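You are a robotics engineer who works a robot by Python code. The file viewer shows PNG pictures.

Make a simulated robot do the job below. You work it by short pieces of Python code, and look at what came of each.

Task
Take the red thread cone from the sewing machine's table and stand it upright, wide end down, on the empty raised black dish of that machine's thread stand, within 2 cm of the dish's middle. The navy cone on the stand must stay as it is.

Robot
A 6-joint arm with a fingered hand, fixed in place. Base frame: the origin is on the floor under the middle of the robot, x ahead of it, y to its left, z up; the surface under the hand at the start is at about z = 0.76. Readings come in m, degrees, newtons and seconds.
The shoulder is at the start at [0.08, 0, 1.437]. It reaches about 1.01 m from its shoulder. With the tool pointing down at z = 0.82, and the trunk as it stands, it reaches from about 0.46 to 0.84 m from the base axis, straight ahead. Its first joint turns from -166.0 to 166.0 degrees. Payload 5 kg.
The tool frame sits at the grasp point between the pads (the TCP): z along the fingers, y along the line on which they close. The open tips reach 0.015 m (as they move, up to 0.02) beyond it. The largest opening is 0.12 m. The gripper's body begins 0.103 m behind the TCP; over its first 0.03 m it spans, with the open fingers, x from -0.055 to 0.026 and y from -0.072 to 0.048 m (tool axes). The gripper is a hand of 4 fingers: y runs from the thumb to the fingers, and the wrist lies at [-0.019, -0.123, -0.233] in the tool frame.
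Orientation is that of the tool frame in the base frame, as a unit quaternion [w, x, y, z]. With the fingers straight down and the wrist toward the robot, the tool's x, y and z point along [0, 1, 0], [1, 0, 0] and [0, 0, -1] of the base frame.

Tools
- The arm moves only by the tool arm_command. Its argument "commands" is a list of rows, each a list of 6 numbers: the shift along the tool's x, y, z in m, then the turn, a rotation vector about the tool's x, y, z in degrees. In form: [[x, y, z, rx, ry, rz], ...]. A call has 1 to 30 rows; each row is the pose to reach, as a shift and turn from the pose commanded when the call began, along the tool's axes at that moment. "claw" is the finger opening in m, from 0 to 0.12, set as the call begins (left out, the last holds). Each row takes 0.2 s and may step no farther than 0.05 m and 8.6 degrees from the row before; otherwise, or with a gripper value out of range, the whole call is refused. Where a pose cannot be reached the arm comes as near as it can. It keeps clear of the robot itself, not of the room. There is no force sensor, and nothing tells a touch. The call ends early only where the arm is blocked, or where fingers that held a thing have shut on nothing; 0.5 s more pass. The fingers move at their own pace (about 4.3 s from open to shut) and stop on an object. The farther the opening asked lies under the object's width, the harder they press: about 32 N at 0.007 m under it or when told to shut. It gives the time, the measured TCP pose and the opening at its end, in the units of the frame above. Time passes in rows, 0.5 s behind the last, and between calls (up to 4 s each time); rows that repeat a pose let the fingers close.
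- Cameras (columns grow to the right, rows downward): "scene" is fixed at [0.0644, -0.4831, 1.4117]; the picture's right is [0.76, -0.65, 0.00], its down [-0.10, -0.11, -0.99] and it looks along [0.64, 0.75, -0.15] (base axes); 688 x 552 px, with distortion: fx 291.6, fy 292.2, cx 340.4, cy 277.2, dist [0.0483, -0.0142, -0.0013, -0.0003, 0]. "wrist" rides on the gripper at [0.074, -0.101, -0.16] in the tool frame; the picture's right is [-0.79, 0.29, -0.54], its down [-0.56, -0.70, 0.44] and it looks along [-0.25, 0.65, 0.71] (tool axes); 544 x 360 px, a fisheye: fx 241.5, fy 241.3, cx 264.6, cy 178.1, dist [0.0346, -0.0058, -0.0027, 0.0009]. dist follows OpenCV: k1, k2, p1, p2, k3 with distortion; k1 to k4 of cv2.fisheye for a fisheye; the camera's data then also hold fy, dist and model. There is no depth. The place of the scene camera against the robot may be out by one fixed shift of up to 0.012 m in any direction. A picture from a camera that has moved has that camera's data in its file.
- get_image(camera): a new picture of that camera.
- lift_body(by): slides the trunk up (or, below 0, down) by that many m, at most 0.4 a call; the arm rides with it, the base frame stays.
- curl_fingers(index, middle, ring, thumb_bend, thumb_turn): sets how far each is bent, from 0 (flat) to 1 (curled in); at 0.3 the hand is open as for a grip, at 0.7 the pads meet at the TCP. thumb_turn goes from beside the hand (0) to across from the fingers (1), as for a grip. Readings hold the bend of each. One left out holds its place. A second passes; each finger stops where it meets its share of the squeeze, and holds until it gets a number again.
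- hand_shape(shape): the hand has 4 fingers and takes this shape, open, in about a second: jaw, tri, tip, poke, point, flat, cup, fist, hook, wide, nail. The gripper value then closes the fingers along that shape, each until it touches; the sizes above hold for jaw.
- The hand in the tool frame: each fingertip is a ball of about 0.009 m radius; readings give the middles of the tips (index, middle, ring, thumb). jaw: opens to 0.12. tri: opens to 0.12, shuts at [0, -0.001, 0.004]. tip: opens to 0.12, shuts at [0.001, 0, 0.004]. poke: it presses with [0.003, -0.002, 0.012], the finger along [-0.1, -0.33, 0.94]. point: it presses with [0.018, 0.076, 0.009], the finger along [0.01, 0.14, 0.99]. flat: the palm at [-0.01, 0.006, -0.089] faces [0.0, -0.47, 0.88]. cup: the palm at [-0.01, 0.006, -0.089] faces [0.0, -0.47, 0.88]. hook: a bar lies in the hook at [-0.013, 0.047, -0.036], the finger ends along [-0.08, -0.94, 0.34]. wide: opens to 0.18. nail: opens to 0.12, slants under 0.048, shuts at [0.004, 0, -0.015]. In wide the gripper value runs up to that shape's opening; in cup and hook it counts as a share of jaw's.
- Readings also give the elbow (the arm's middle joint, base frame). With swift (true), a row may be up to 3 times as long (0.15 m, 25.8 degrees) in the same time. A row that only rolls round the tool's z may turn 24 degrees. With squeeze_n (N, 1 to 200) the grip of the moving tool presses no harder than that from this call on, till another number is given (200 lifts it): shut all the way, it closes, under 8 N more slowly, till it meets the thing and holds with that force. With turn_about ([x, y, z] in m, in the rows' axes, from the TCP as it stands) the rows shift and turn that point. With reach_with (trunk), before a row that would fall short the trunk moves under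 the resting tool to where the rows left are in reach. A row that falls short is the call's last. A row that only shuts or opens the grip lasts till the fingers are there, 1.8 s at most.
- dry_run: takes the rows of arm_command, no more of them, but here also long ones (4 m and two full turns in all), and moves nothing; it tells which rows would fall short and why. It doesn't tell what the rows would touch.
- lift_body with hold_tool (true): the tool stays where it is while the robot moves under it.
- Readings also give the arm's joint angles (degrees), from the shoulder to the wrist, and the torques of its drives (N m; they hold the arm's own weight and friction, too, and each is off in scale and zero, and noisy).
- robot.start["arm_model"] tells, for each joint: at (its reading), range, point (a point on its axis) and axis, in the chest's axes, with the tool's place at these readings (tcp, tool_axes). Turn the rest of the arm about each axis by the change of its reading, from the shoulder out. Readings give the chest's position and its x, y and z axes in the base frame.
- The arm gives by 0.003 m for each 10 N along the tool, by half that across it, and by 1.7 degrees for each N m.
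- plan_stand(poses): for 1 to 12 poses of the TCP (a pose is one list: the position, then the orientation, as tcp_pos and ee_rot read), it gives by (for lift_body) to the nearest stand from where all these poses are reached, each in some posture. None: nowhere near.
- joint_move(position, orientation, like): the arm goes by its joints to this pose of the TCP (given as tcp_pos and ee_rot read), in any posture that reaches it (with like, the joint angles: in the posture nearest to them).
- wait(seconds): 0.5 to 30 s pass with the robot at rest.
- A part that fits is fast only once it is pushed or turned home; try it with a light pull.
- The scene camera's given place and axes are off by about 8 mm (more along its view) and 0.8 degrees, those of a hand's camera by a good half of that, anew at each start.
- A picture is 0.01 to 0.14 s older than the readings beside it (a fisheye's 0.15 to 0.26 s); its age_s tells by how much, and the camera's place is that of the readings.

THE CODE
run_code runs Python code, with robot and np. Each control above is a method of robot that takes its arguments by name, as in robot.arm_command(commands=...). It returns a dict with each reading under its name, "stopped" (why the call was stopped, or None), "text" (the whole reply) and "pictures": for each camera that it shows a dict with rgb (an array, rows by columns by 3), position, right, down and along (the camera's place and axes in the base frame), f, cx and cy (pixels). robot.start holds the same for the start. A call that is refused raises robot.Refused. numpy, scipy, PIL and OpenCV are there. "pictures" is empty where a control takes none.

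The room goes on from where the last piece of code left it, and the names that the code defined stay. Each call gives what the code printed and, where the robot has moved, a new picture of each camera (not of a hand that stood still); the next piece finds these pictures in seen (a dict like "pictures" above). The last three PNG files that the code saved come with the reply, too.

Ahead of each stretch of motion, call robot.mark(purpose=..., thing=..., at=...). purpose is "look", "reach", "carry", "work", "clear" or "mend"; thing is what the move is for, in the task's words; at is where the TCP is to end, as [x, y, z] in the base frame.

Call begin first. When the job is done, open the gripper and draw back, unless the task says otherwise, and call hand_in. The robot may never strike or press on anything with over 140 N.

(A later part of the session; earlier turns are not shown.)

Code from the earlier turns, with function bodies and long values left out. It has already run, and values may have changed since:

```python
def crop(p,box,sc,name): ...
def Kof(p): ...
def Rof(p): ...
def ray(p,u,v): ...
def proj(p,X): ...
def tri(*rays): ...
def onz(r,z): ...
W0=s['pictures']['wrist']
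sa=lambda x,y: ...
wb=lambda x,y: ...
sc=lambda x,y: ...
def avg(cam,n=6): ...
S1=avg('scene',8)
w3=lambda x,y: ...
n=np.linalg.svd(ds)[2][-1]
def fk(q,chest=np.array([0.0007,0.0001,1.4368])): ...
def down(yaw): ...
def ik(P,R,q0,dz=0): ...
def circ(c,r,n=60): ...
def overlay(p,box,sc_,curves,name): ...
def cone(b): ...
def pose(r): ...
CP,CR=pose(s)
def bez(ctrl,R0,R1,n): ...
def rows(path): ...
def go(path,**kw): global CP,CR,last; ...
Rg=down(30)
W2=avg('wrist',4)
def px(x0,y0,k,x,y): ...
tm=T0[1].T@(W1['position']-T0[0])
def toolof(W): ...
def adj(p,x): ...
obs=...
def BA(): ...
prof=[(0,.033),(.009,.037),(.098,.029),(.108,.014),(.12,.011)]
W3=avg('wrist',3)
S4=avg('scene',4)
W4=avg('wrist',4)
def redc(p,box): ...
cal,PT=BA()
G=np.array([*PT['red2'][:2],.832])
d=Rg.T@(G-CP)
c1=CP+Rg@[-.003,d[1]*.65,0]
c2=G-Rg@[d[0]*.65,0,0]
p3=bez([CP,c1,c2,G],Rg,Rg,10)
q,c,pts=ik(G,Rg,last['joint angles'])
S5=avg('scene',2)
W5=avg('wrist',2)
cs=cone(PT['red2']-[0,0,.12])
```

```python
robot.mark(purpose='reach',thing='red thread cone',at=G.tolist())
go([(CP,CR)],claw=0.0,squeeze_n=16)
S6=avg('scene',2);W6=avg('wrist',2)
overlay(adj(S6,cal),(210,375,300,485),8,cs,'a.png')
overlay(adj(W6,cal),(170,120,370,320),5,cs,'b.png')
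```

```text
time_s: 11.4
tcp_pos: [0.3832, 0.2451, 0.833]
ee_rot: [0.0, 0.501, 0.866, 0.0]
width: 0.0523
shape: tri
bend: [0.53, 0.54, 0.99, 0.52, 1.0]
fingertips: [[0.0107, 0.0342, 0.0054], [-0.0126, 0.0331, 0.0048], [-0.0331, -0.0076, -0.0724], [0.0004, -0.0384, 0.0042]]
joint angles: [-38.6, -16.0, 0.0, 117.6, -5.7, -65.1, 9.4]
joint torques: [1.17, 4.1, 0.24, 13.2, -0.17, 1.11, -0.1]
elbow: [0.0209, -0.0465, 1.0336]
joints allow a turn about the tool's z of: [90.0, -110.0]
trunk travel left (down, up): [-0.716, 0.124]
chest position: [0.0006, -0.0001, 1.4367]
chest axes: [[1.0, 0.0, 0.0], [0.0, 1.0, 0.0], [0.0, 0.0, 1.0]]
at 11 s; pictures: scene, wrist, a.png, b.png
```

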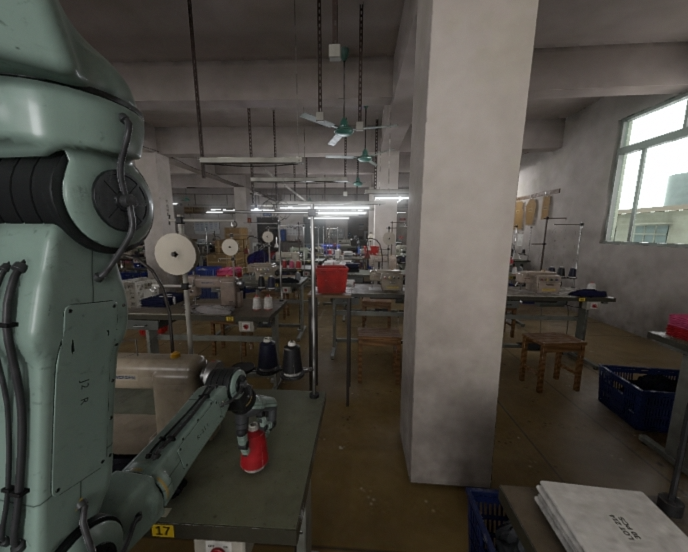

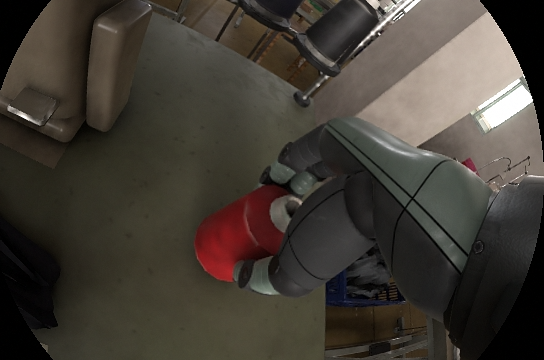

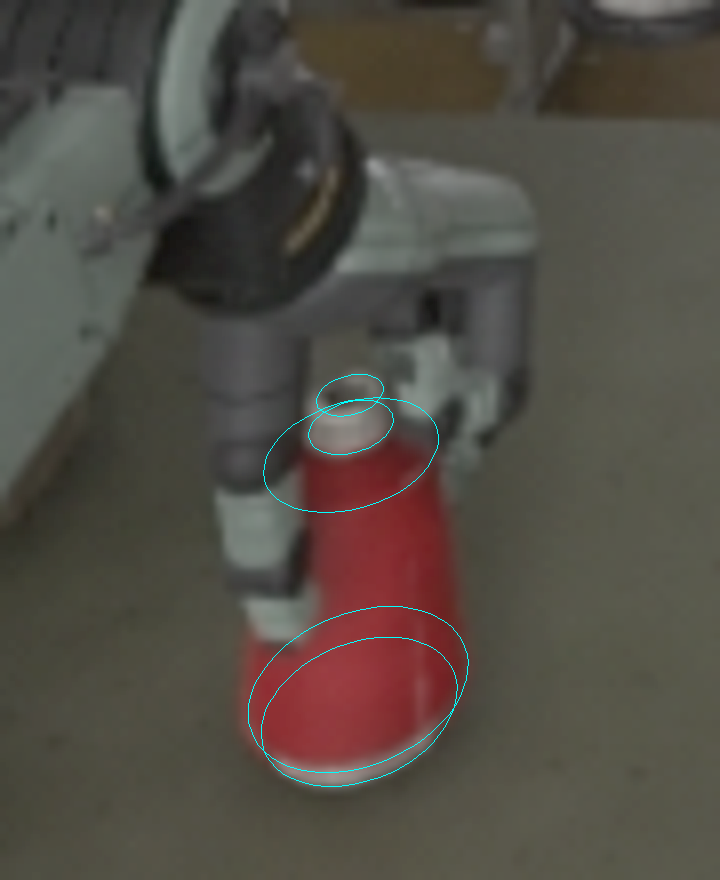

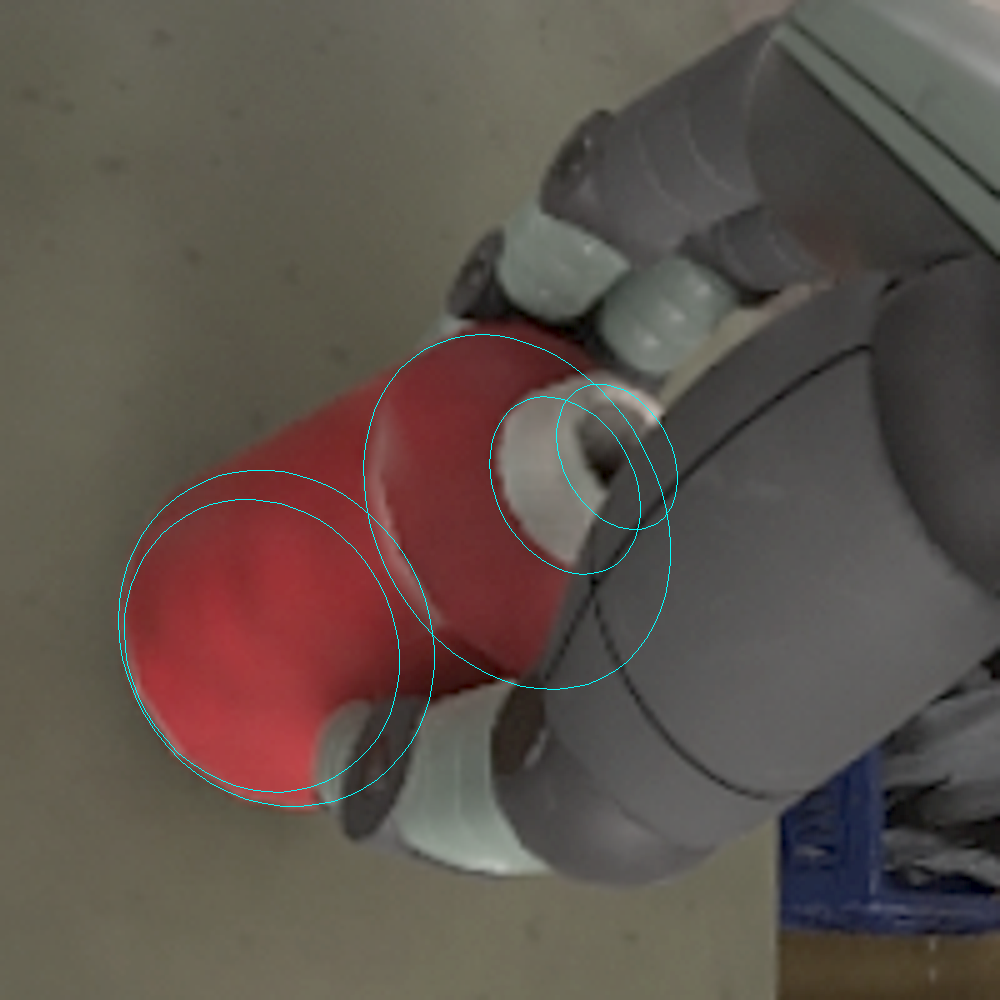

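```python
D=PT['dish'].copy();Rp=down(45)
robot.mark(purpose='carry',thing='red thread cone',at=[float(D[0]),float(D[1]),.964])
go(bez([CP,CP+[0,0,.03],CP+[.002,.005,.06]],Rg,Rg,5))
S7=avg('scene',2);W7=avg('wrist',2)
print(redc(W6,(170,160,320,300)),redc(W7,(170,160,320,300)))
P6,R6=toolof(W6)
cone_t=[(c-P6)@R6 for c in cs]
def held(W):
    P,R=toolof(W);return [P+c@R.T for c in cone_t]
overlay(adj(S7,cal),(210,365,300,475),8,held(W7),'a.png')
overlay(adj(W7,cal),(170,120,370,320),5,held(W7),'b.png')
```

```text
time_s: 12.8
tcp_pos: [0.3866, 0.25, 0.892]
ee_rot: [-0.001, 0.501, 0.866, -0.001]
width: 0.0512
shape: tri
bend: [0.53, 0.54, 1.0, 0.52, 1.0]
fingertips: [[0.0116, 0.034, 0.0049], [-0.0105, 0.0318, 0.0052], [-0.0342, -0.0049, -0.0783], [-0.0006, -0.0399, 0.0037]]
joint angles: [-39.3, -13.5, 0.0, 125.8, -5.8, -75.8, 9.0]
joint torques: [0.54, 6.66, -0.15, 14.33, -0.3, 1.12, -0.08]
elbow: [0.0347, -0.0361, 1.0335]
joints allow a turn about the tool's z of: [70.0, -90.0]
trunk travel left (down, up): [-0.716, 0.124]
chest position: [0.0008, 0.0, 1.4367]
chest axes: [[1.0, 0.0, -0.0002], [0.0, 1.0, -0.0002], [0.0002, 0.0002, 1.0]]
(np.float64(236.4743722764059), np.float64(233.30774019506123), np.int64(4819)) (np.float64(236.83582701373234), np.float64(233.32219717155155), np.int64(4879))
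at 13 s; pictures: scene, wrist, a.png, b.png
```

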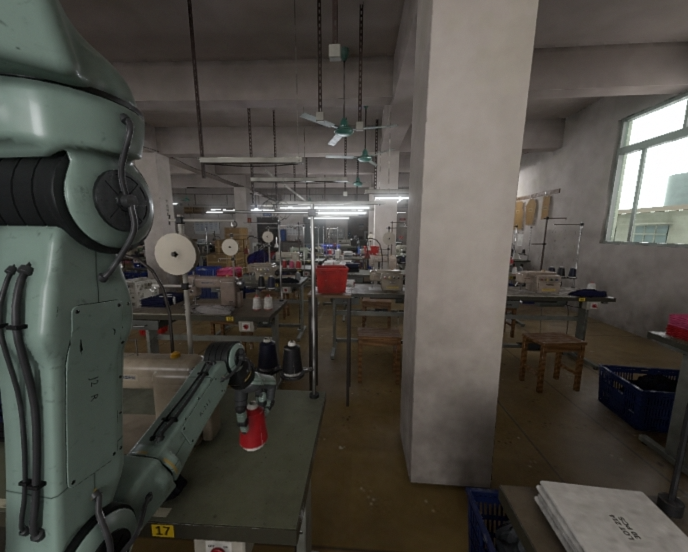

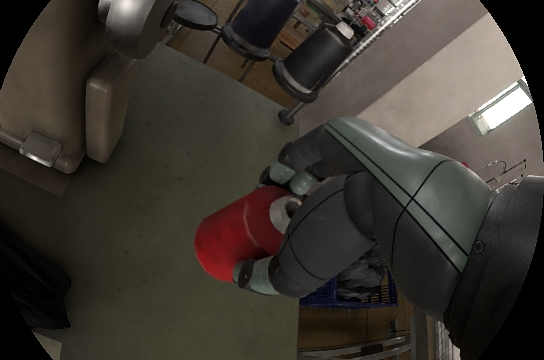

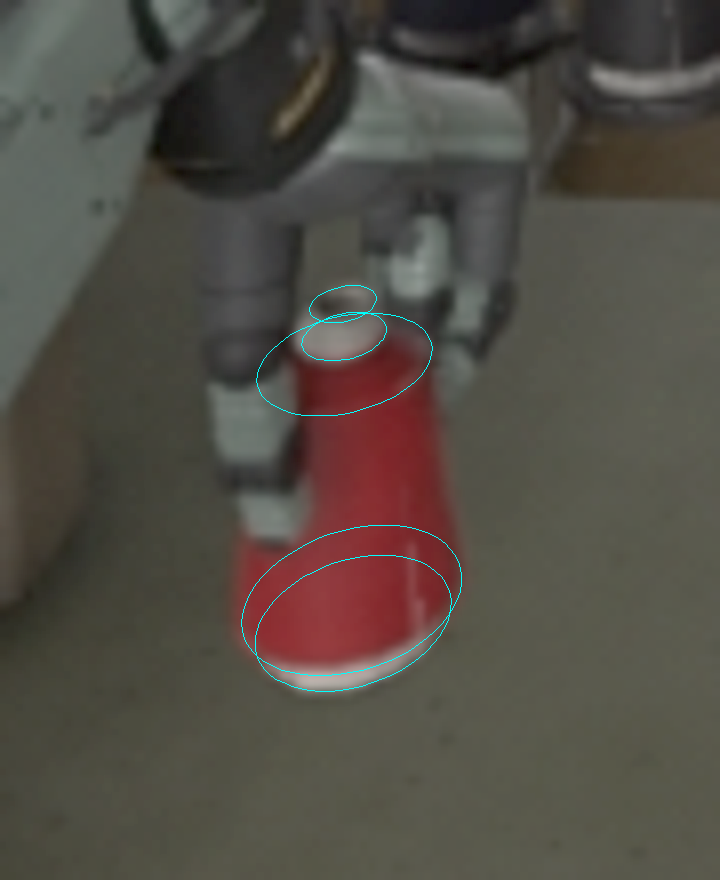

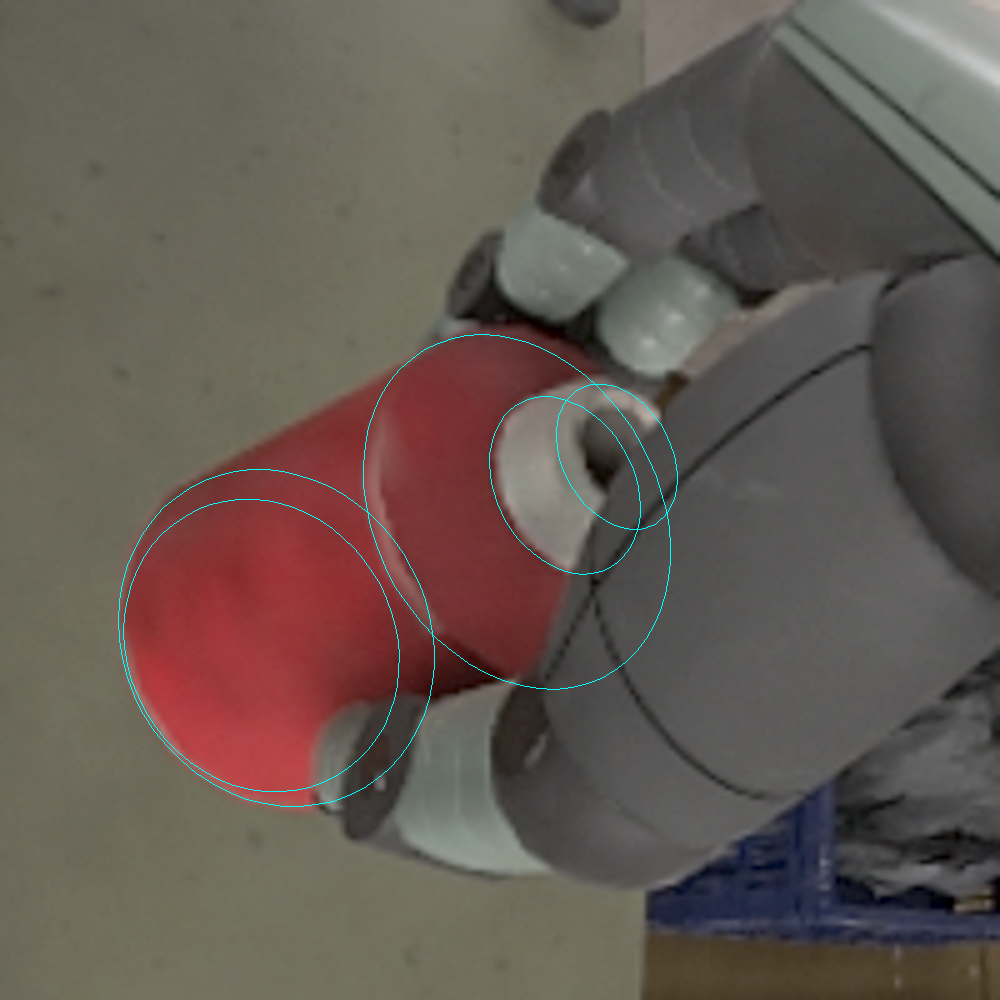

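```python
A=np.array([D[0],D[1],1.02])
p4=bez([CP,[.40,.265,1.08],[.45,.40,1.17],[D[0]-.012,D[1]+.003,1.19],A],Rg,Rp,19)
# obstacle point clouds
ax=np.array([-.707,.707,0]);e1=np.array([.707,.707,0]);e2=np.array([0,0,1.])
wheel=np.array([[.357,.424,.961]+ax*t+.047*(np.cos(a)*e1+np.sin(a)*e2) for t in np.linspace(0,.05,4) for a in np.linspace(0,6.3,30)])
body=np.array([[.357,.424,0]+ax*t+e1*w+e2*z for t in np.linspace(.05,.45,20) for w in np.linspace(-.06,.06,5) for z in np.linspace(.8,1.035,8)])
def conepts(b): return np.concatenate([circ(np.array(b)+[0,0,h],np.interp(h,*zip(*prof)),24) for h in np.linspace(0,.12,13)])
navy=conepts(PT['navy']-[0,0,.12])
from scipy.spatial.distance import cdist
q=last['joint angles']
for p,R in p4:
    c=np.r_[conepts(p-[0,0,.075]),[p+R@v for v in np.array([[0,-.06,0],[0,-.065,-.03],[-.02,.055,0],[.02,.055,0],[-.045,.03,-.03]])]]
    q,_,pts=ik(p,R,q);fa=np.linspace(pts[3],pts[5],20)
    print(p,'wheel %.3f navy %.3f cam %.3f forearm %.3f'%(cdist(c,wheel).min(),cdist(c,navy).min(),cdist([p+R@tm],np.r_[wheel,body]).min(),cdist(fa,np.r_[wheel,body]).min()),q.round(0))
print(robot.dry_run(commands=rows(p4+[(A-[0,0,.06],Rp)]))['text'])
```

```text
[0.3865 0.2511 0.8995] wheel 0.128 navy 0.210 cam 0.154 forearm 0.263 [-40. -13.   0. 127.  -6. -77.   9.]
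[0.3877 0.2527 0.9131] wheel 0.125 navy 0.209 cam 0.156 forearm 0.268 [-39. -12.   0. 128.  -5. -80.   8.]
[0.3897 0.256  0.9326] wheel 0.121 navy 0.206 cam 0.160 forearm 0.275 [-39. -11.   0. 131.  -5. -83.   7.]
[0.3928 0.2619 0.9572] wheel 0.115 navy 0.202 cam 0.166 forearm 0.283 [-40.  -8.  -0. 133.  -5. -88.   6.]
[0.3973 0.2717 0.9857] wheel 0.106 navy 0.194 cam 0.176 forearm 0.294 [-40.  -4.  -0. 135.  -5. -94.   6.]
[0.4033 0.2866 1.0165] wheel 0.094 navy 0.182 cam 0.188 forearm 0.302 [ -41.    1.    0.  135.   -5. -100.    5.]
[0.4109 0.3073 1.0478] wheel 0.084 navy 0.171 cam 0.202 forearm 0.300 [ -43.    7.   -0.  135.   -5. -105.    5.]
[0.4198 0.3341 1.0772] wheel 0.072 navy 0.155 cam 0.218 forearm 0.288 [ -45.   13.   -0.  133.   -6. -109.    5.]
[0.4297 0.3665 1.1026] wheel 0.063 navy 0.134 cam 0.235 forearm 0.271 [ -47.   19.    0.  129.   -6. -112.    5.]
[0.4402 0.4032 1.1222] wheel 0.062 navy 0.111 cam 0.251 forearm 0.252 [ -49.   25.    0.  124.   -7. -112.    6.]
[0.4506 0.4425 1.1342] wheel 0.073 navy 0.093 cam 0.260 forearm 0.235 [ -51.   30.    0.  117.   -7. -111.    7.]
[0.4606 0.4819 1.1367] wheel 0.086 navy 0.076 cam 0.262 forearm 0.222 [ -52.   33.    0.  110.   -8. -107.    7.]
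[0.4696 0.5179 1.1283] wheel 0.100 navy 0.062 cam 0.254 forearm 0.212 [ -54.   36.   -0.  103.   -8. -102.    8.]
[0.4769 0.5459 1.1092] wheel 0.110 navy 0.053 cam 0.235 forearm 0.204 [-55.  37.   0.  96.  -7. -97.   9.]
[0.4819 0.5629 1.0846] wheel 0.114 navy 0.042 cam 0.212 forearm 0.196 [-55.  37.  -0.  91.  -7. -92.   9.]
[0.4852 0.571  1.0607] wheel 0.115 navy 0.036 cam 0.190 forearm 0.188 [-55.  37.   0.  88.  -7. -88.   9.]
[0.4871 0.5741 1.0413] wheel 0.113 navy 0.033 cam 0.171 forearm 0.181 [-55.  36.   0.  86.  -6. -85.   9.]
[0.4882 0.5748 1.0275] wheel 0.108 navy 0.032 cam 0.158 forearm 0.176 [-55.  35.   0.  85.  -6. -83.   9.]
[0.4888 0.5748 1.02  ] wheel 0.105 navy 0.031 cam 0.151 forearm 0.174 [-55.  35.   0.  84.  -6. -82.   9.]
every row is in reach
fingertips at the last pose, as now bent (base frame): [[0.505, 0.607, 0.955], [0.52, 0.589, 0.955], [0.51, 0.547, 1.038], [0.461, 0.546, 0.956]]
at 13 s; pictures: scene, wrist
```

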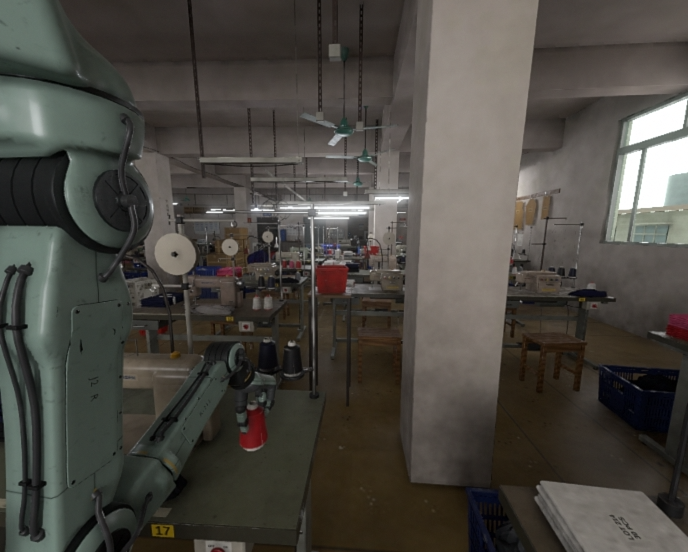

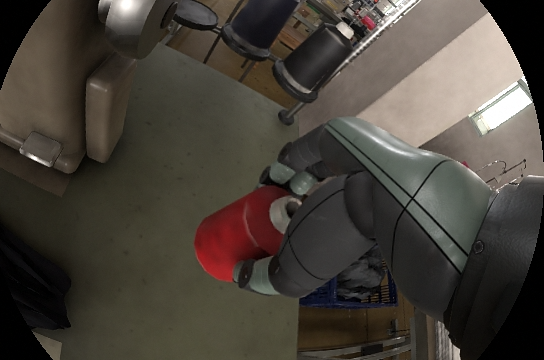

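```python
p4=bez([CP,[.41,.27,1.065],[.458,.40,1.155],[D[0]-.012,D[1]+.003,1.18],A],Rg,Rp,19)
robot.mark(purpose='carry',thing='red thread cone',at=[float(D[0]),float(D[1]),.963])
go(p4)
S8=avg('scene',4);W8=avg('wrist',4)
print(redc(W8,(170,160,320,300)))
st=cone(PT['navy']-[0,0,.12])+[circ(D,.044)]
overlay(adj(S8,cal),(200,300,310,400),9,held(W8)+st,'a.png')
overlay(adj(W8,cal),(140,150,340,350),5,held(W8)+st,'b.png')
```

```text
time_s: 17.2
tcp_pos: [0.489, 0.5744, 1.0207]
ee_rot: [0.001, 0.383, 0.924, 0.0]
width: 0.0511
shape: tri
bend: [0.53, 0.54, 1.0, 0.53, 1.0]
fingertips: [[0.0116, 0.034, 0.0049], [-0.0105, 0.0318, 0.0052], [-0.0342, -0.0049, -0.0783], [0.0018, -0.0403, 0.004]]
joint angles: [-54.6, 34.7, 0.0, 83.9, -5.9, -82.0, 8.5]
joint torques: [1.2, 20.58, 0.05, 14.41, -0.36, 1.24, 0.03]
elbow: [0.2333, 0.2151, 1.1249]
joints allow a turn about the tool's z of: [90.0, -90.0]
trunk travel left (down, up): [-0.716, 0.124]
chest position: [0.0007, 0.0002, 1.4367]
chest axes: [[1.0, 0.0, -0.0001], [0.0, 1.0, -0.0003], [0.0001, 0.0003, 1.0]]
(np.float64(237.18579343094578), np.float64(232.8349821923229), np.int64(5054))
at 17 s; pictures: scene, wrist, a.png, b.png
```

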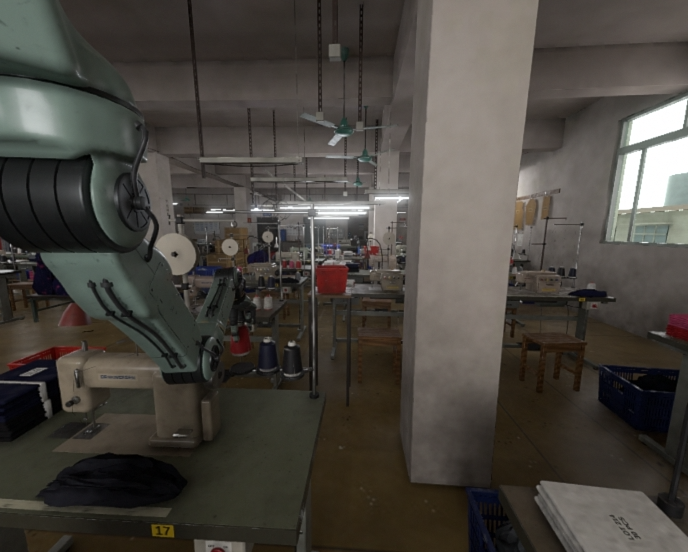

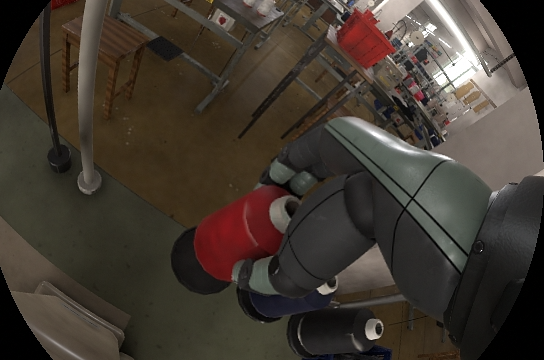

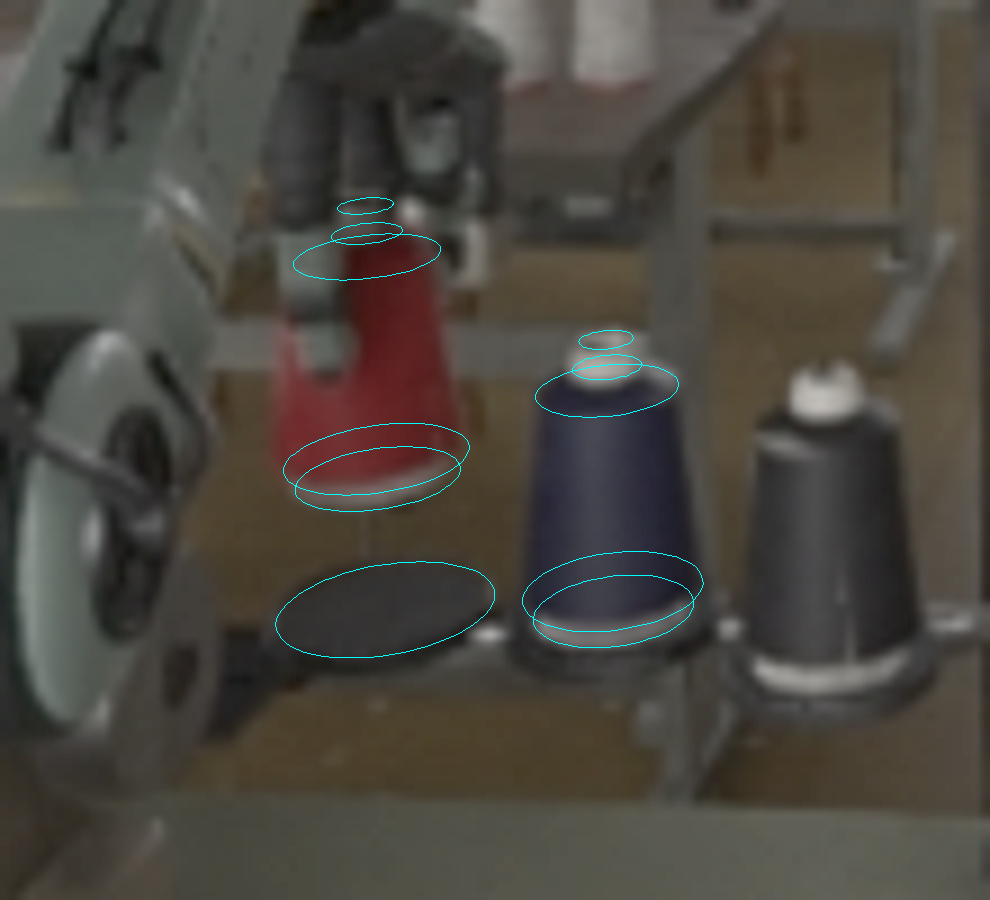

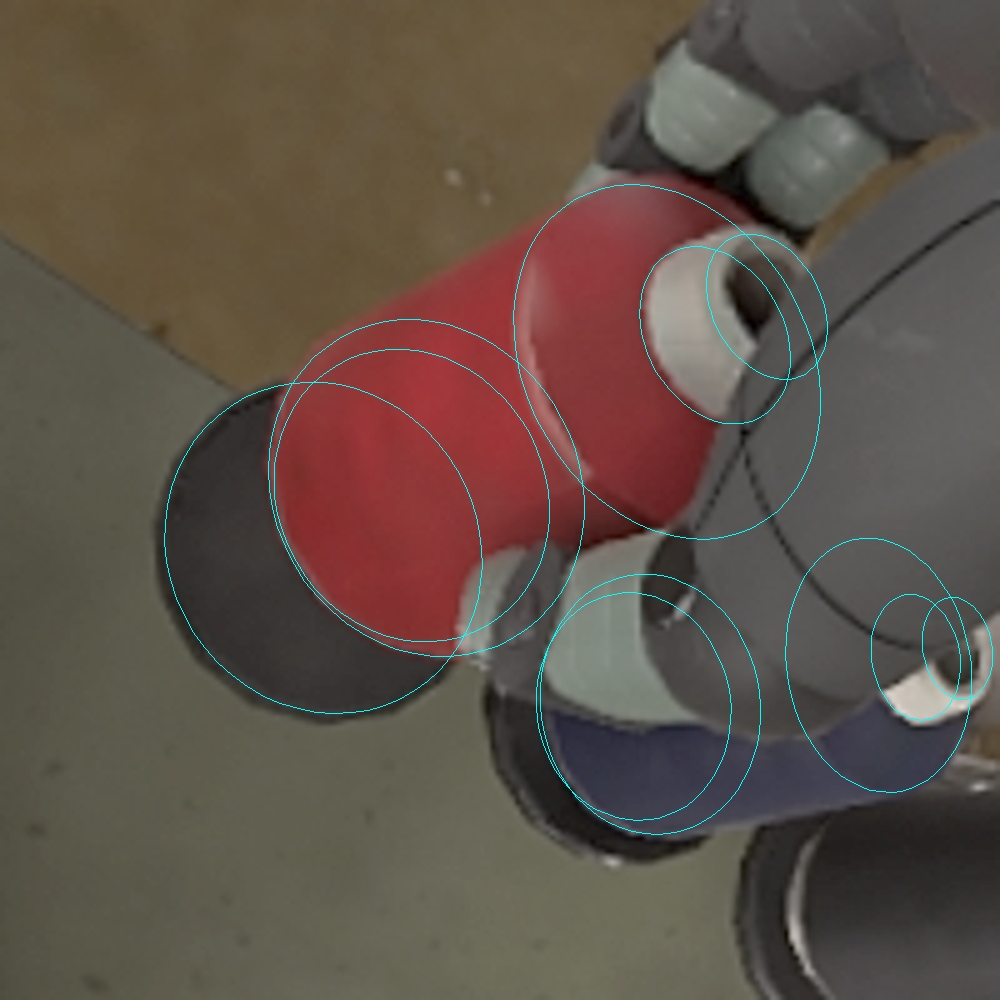

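```python
B=np.array([.4885,.574,.962])
robot.mark(purpose='carry',thing='red thread cone',at=B.tolist())
go(bez([CP,B],Rp,Rp,7))
S9=avg('scene',4);W9=avg('wrist',4)
print(redc(W9,(170,160,320,300)))
overlay(adj(S9,cal),(200,300,310,400),9,held(W9)+st,'a.png')
overlay(adj(W9,cal),(140,150,340,350),5,held(W9)+st,'b.png')
crop(S9,(215,325,290,390),14,'c.png')
```

```text
time_s: 19.0
tcp_pos: [0.4885, 0.5731, 0.9627]
ee_rot: [0.001, 0.383, 0.924, -0.001]
width: 0.0512
shape: tri
bend: [0.53, 0.54, 1.0, 0.53, 1.0]
fingertips: [[0.0116, 0.034, 0.0049], [-0.0105, 0.0318, 0.0052], [-0.0342, -0.0049, -0.0783], [0.0018, -0.0403, 0.004]]
joint angles: [-54.6, 31.8, 0.0, 78.9, -6.1, -74.1, 9.3]
joint torques: [1.64, 20.29, 0.79, 12.82, -0.22, 1.06, -0.1]
elbow: [0.2243, 0.2041, 1.1121]
joints allow a turn about the tool's z of: [80.0, -80.0]
trunk travel left (down, up): [-0.716, 0.124]
chest position: [0.0007, 0.0002, 1.4368]
chest axes: [[1.0, 0.0, -0.0001], [0.0, 1.0, -0.0003], [0.0001, 0.0003, 1.0]]
(np.float64(236.7212981744422), np.float64(232.30527383367138), np.int64(4930))
at 19 s; pictures: scene, wrist, a.png, b.png, c.png
```

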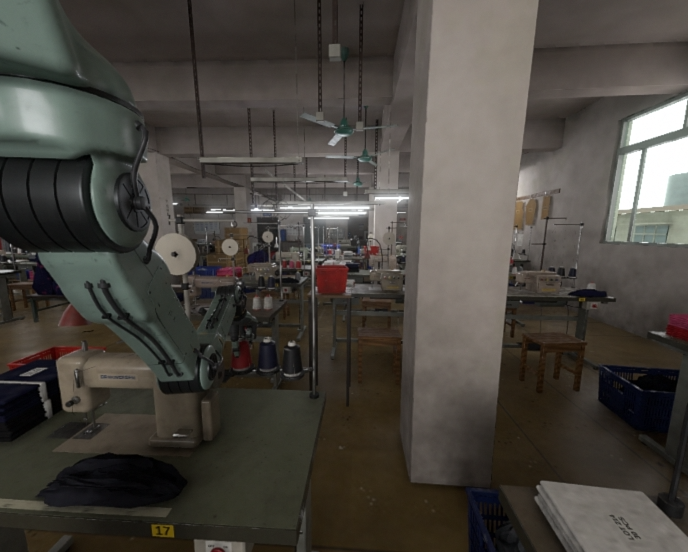

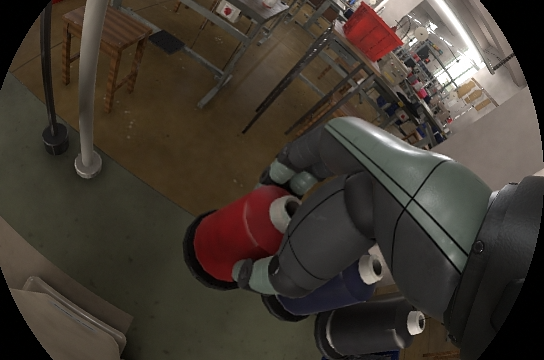

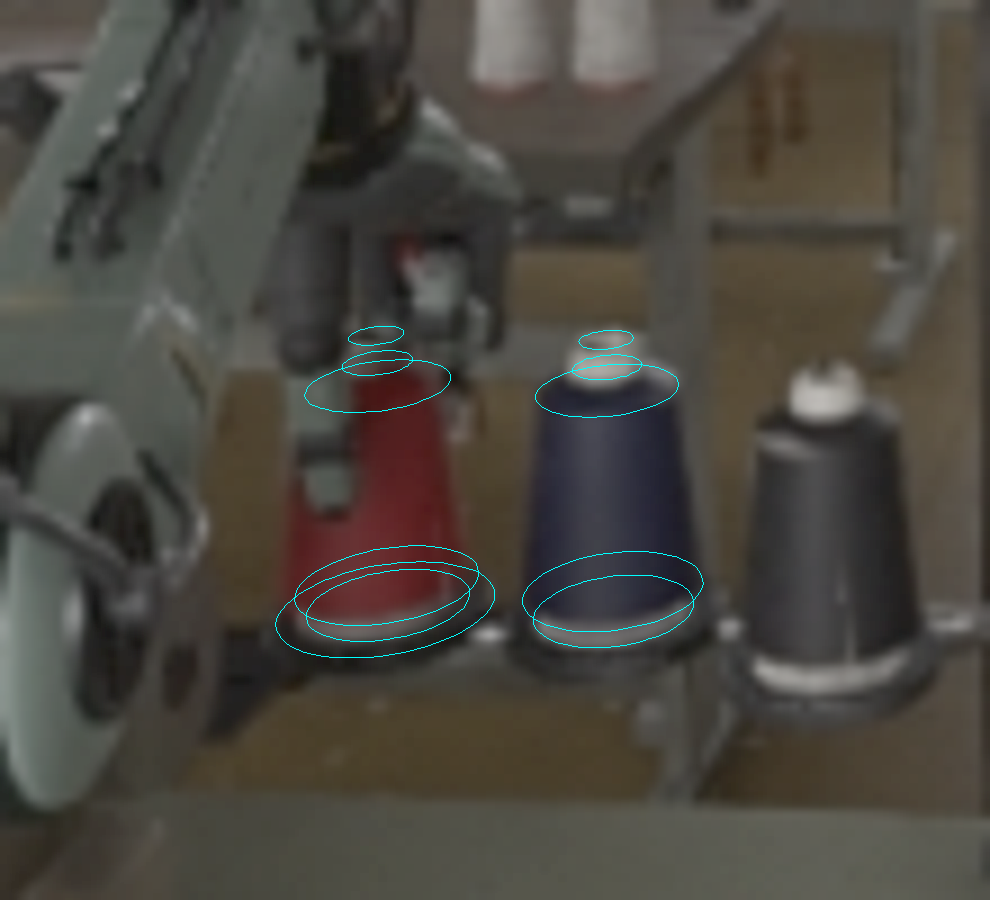

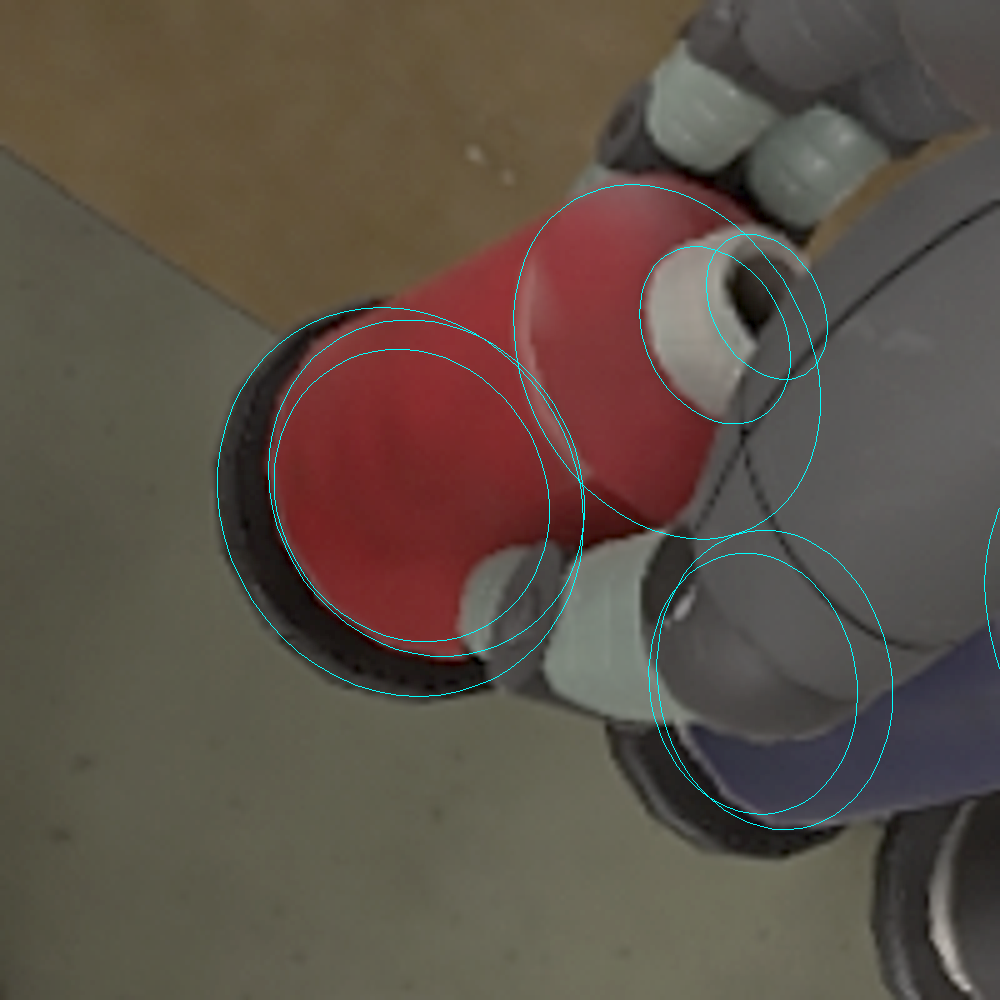

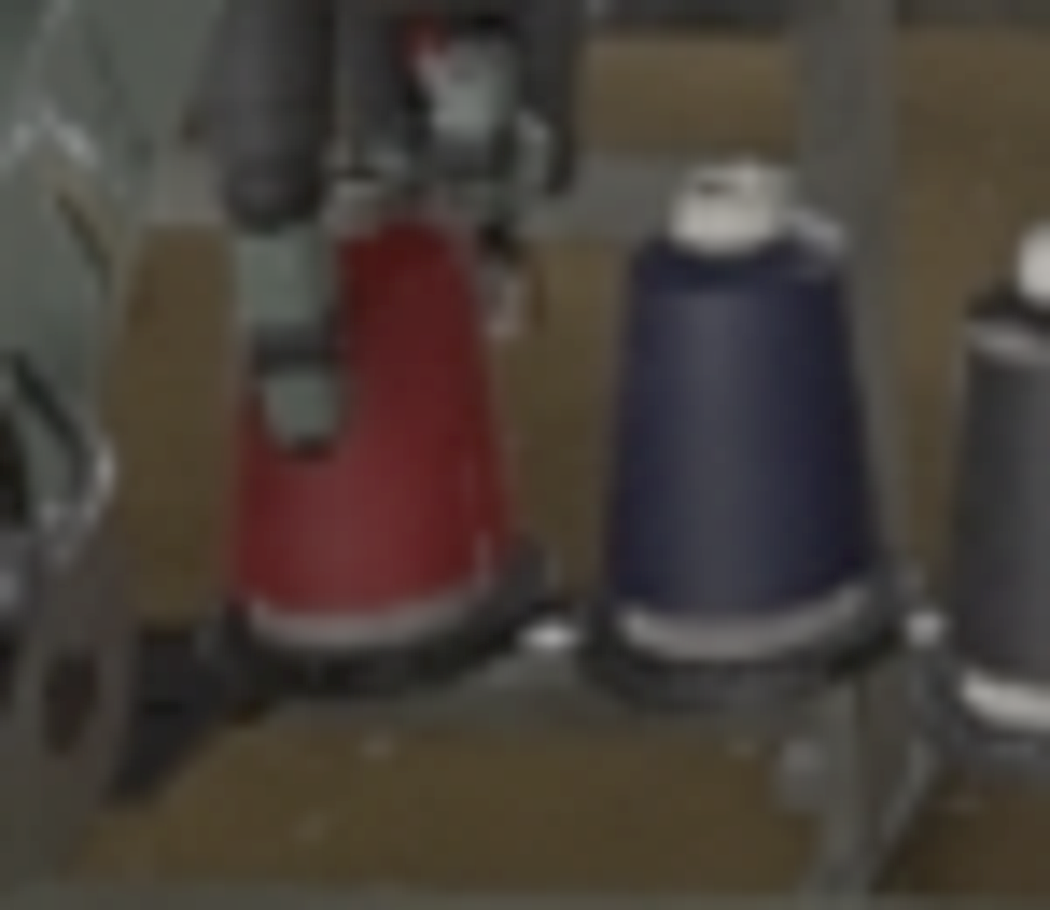

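```python
E=np.array([.47,.556,1.12])
robot.mark(purpose='clear',thing='red thread cone',at=E.tolist())
go([(CP,CR)],claw=0.095)
assert last['width']>.085
go(bez([CP,CP+[0,0,.08],CP+[0,0,.13],E],Rp,Rp,8))
S10=avg('scene',4);W10=avg('wrist',4)
fin=cone([D[0],D[1],.889])+st+cone(PT['black']-[0,0,.12])
overlay(adj(S10,cal),(200,300,310,400),9,fin,'a.png')
overlay(adj(W10,cal),(130,190,350,360),5,fin,'b.png')
crop(W10,(130,190,350,360),5,'c.png')
```

```text
time_s: 20.6
tcp_pos: [0.4887, 0.5729, 0.9628]
ee_rot: [0.001, 0.383, 0.924, -0.001]
width: 0.0945
shape: tri
bend: [0.39, 0.39, 0.95, 0.39, 0.98]
fingertips: [[0.0117, 0.056, 0.0049], [-0.0109, 0.057, 0.0049], [-0.0329, -0.0078, -0.0662], [-0.0002, -0.0585, 0.0022]]
joint angles: [-54.6, 31.9, 0.0, 78.9, -6.1, -74.1, 9.3]
joint torques: [0.97, 19.35, 0.52, 13.66, -0.18, 1.08, -0.04]
elbow: [0.2243, 0.2041, 1.1121]
joints allow a turn about the tool's z of: [80.0, -80.0]
trunk travel left (down, up): [-0.716, 0.124]
chest position: [0.0007, 0.0001, 1.4368]
chest axes: [[1.0, 0.0, 0.0], [0.0, 1.0, -0.0002], [0.0, 0.0002, 1.0]]
time_s: 22.6
tcp_pos: [0.471, 0.5562, 1.1207]
ee_rot: [0.001, 0.383, 0.924, 0.001]
width: 0.0946
shape: tri
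bend: [0.38, 0.39, 0.95, 0.39, 0.98]
fingertips: [[0.0117, 0.056, 0.0049], [-0.0109, 0.057, 0.0049], [-0.0329, -0.0078, -0.0662], [-0.0002, -0.0585, 0.0022]]
joint angles: [-55.1, 38.6, 0.0, 95.7, -6.2, -97.6, 7.2]
joint torques: [-0.22, 21.06, 0.3, 10.8, -0.23, 0.98, -0.09]
elbow: [0.2439, 0.2321, 1.1417]
joints allow a turn about the tool's z of: [70.0, -110.0]
trunk travel left (down, up): [-0.716, 0.124]
chest position: [0.0005, -0.0001, 1.4367]
chest axes: [[1.0, 0.0, 0.0001], [0.0, 1.0, 0.0], [-0.0001, 0.0, 1.0]]
at 23 s; pictures: scene, wrist, a.png, b.png, c.png
```

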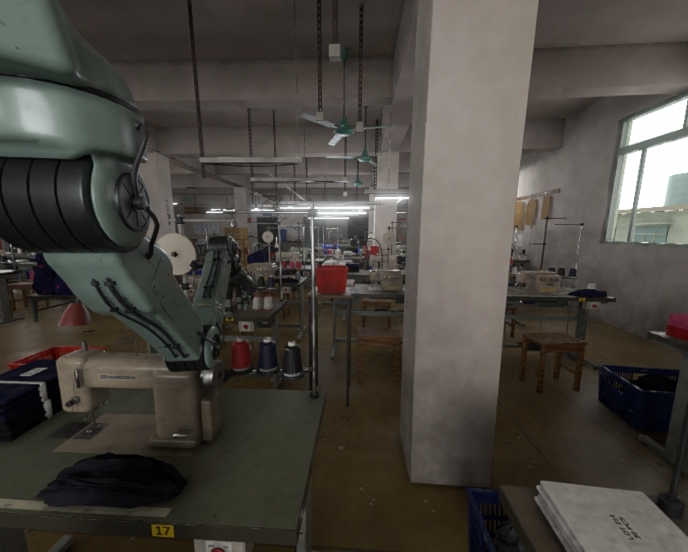

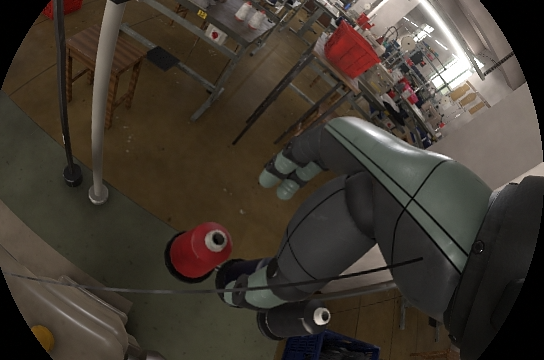

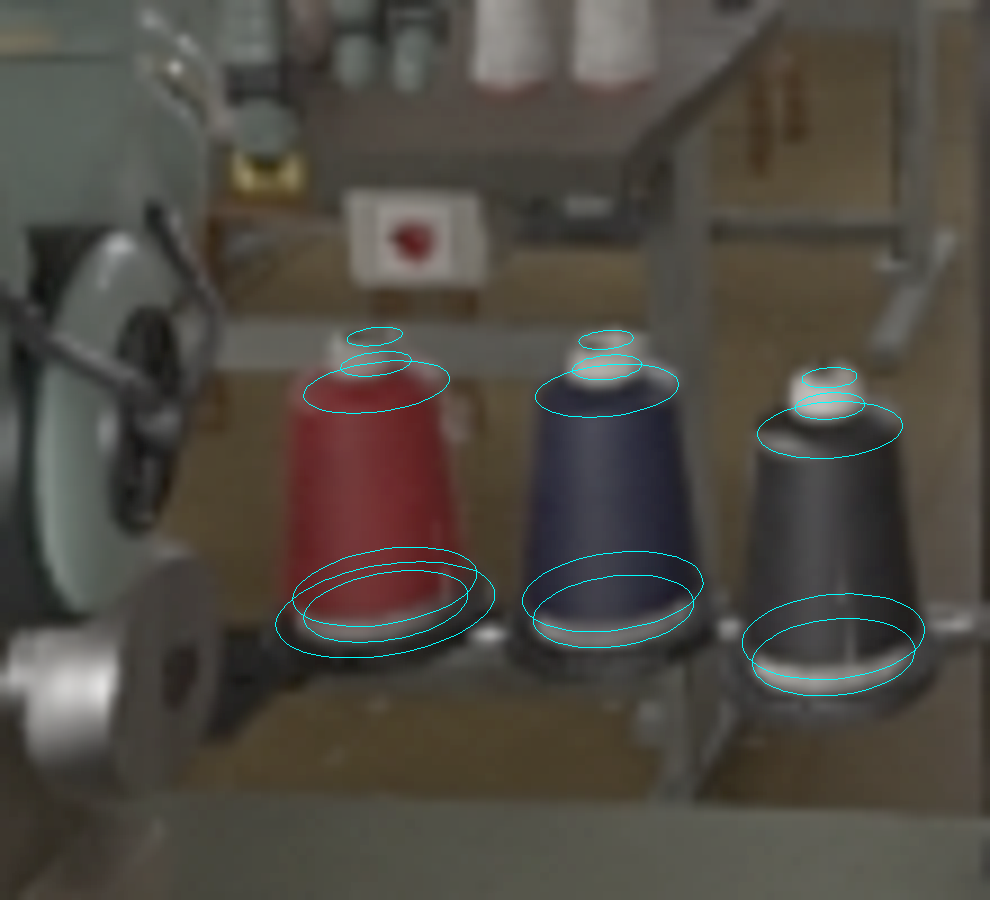

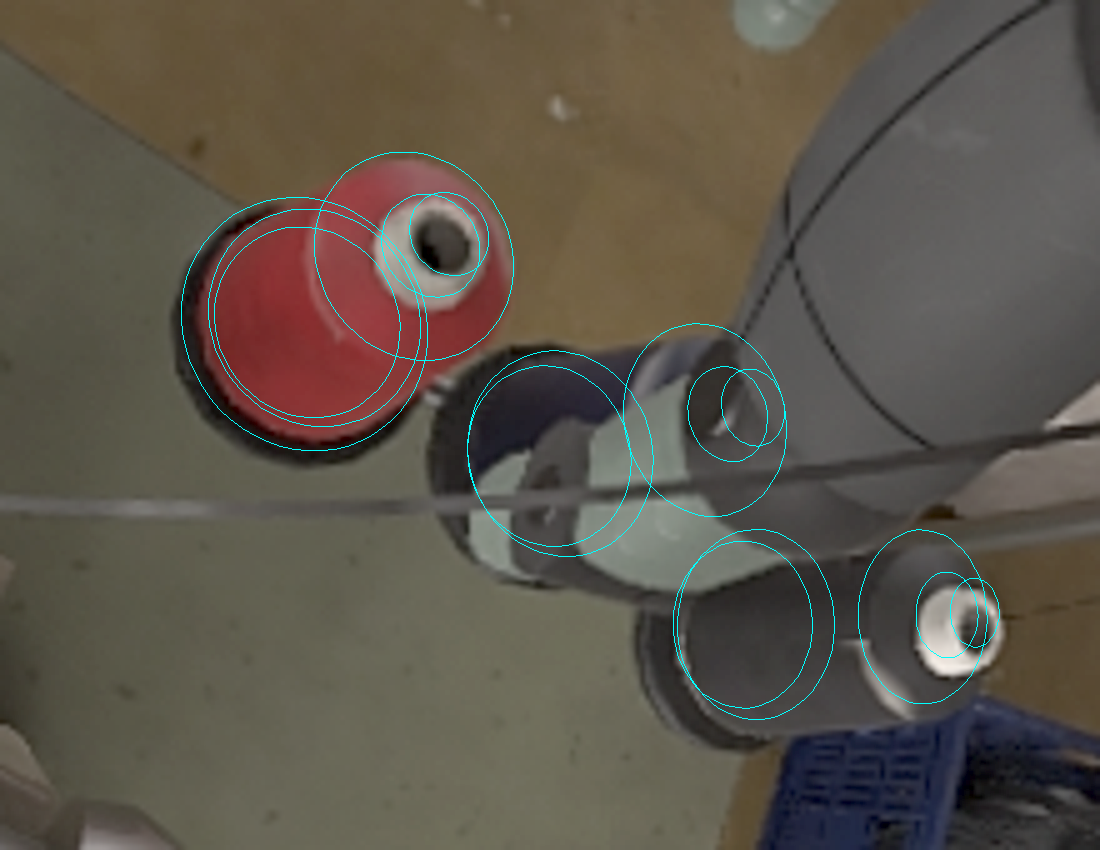

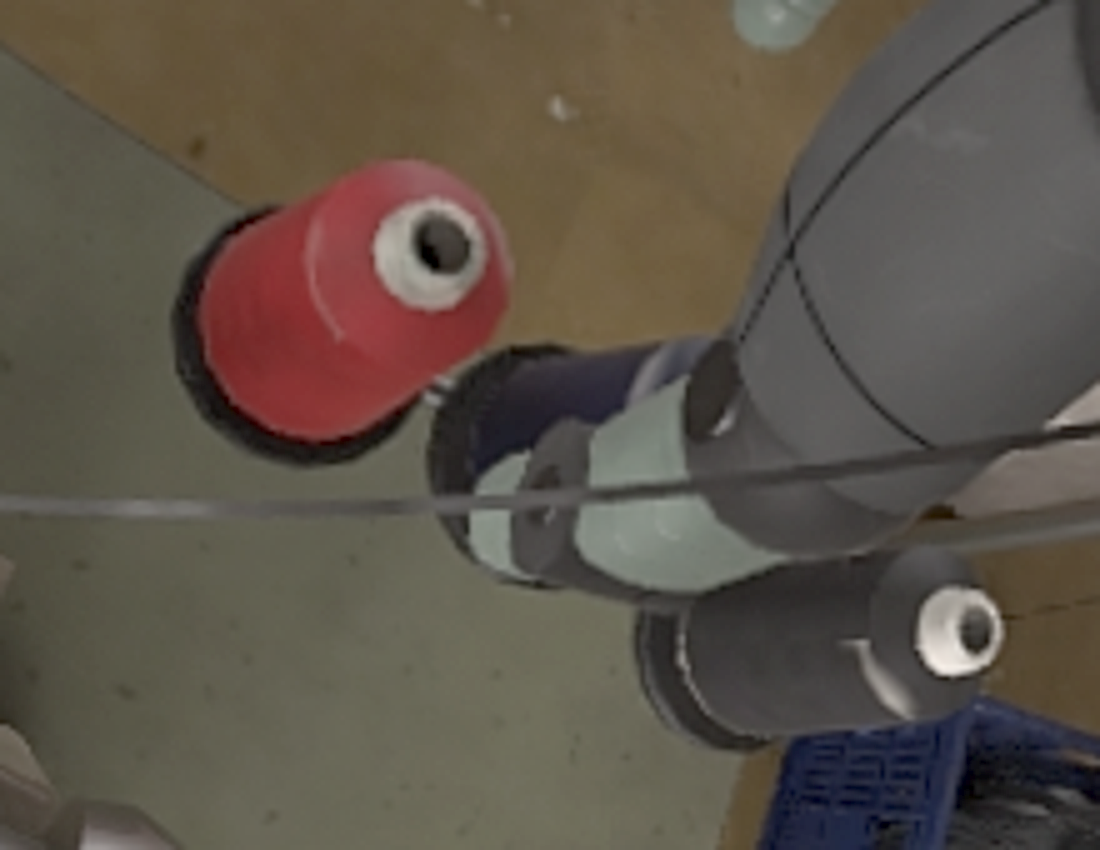

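```python
X,e=tri(ray(adj(S10,cal),*px(200,300,9,367,337)),ray(adj(W10,cal),*px(130,190,5,442,244)))
print('red top',X,e,'offset from dish',np.hypot(*(X-D)[:2]))
Wa=adj(W10,cal)
d2=np.array([ray(Wa,*q)[1] for q in [(15,275),(129.5,290),(190,291.5),(250,288),(349,275.5),(420,259)]])
n2=np.linalg.svd(d2)[2][-1];print('straightness',d2@n2)
for x in (.16,.4,.62):
    print(np.linalg.solve([n,n2,[1,0,0]],[n@W0['position'],n2@Wa['position'],x]))
```

```text
red top [0.4849 0.5725 1.0104] [0.0002, 0.0002] offset from dish 0.004579303797248179
straightness [-0.0011  0.0003 -0.0005  0.0023 -0.0008 -0.0009]
[0.16   0.605  1.0065]
[0.4    0.5217 1.2305]
[0.62   0.4453 1.4359]
at 23 s; pictures: none, as the robot has not moved
```

Request:
hand_in()

```text
Handed in.
```

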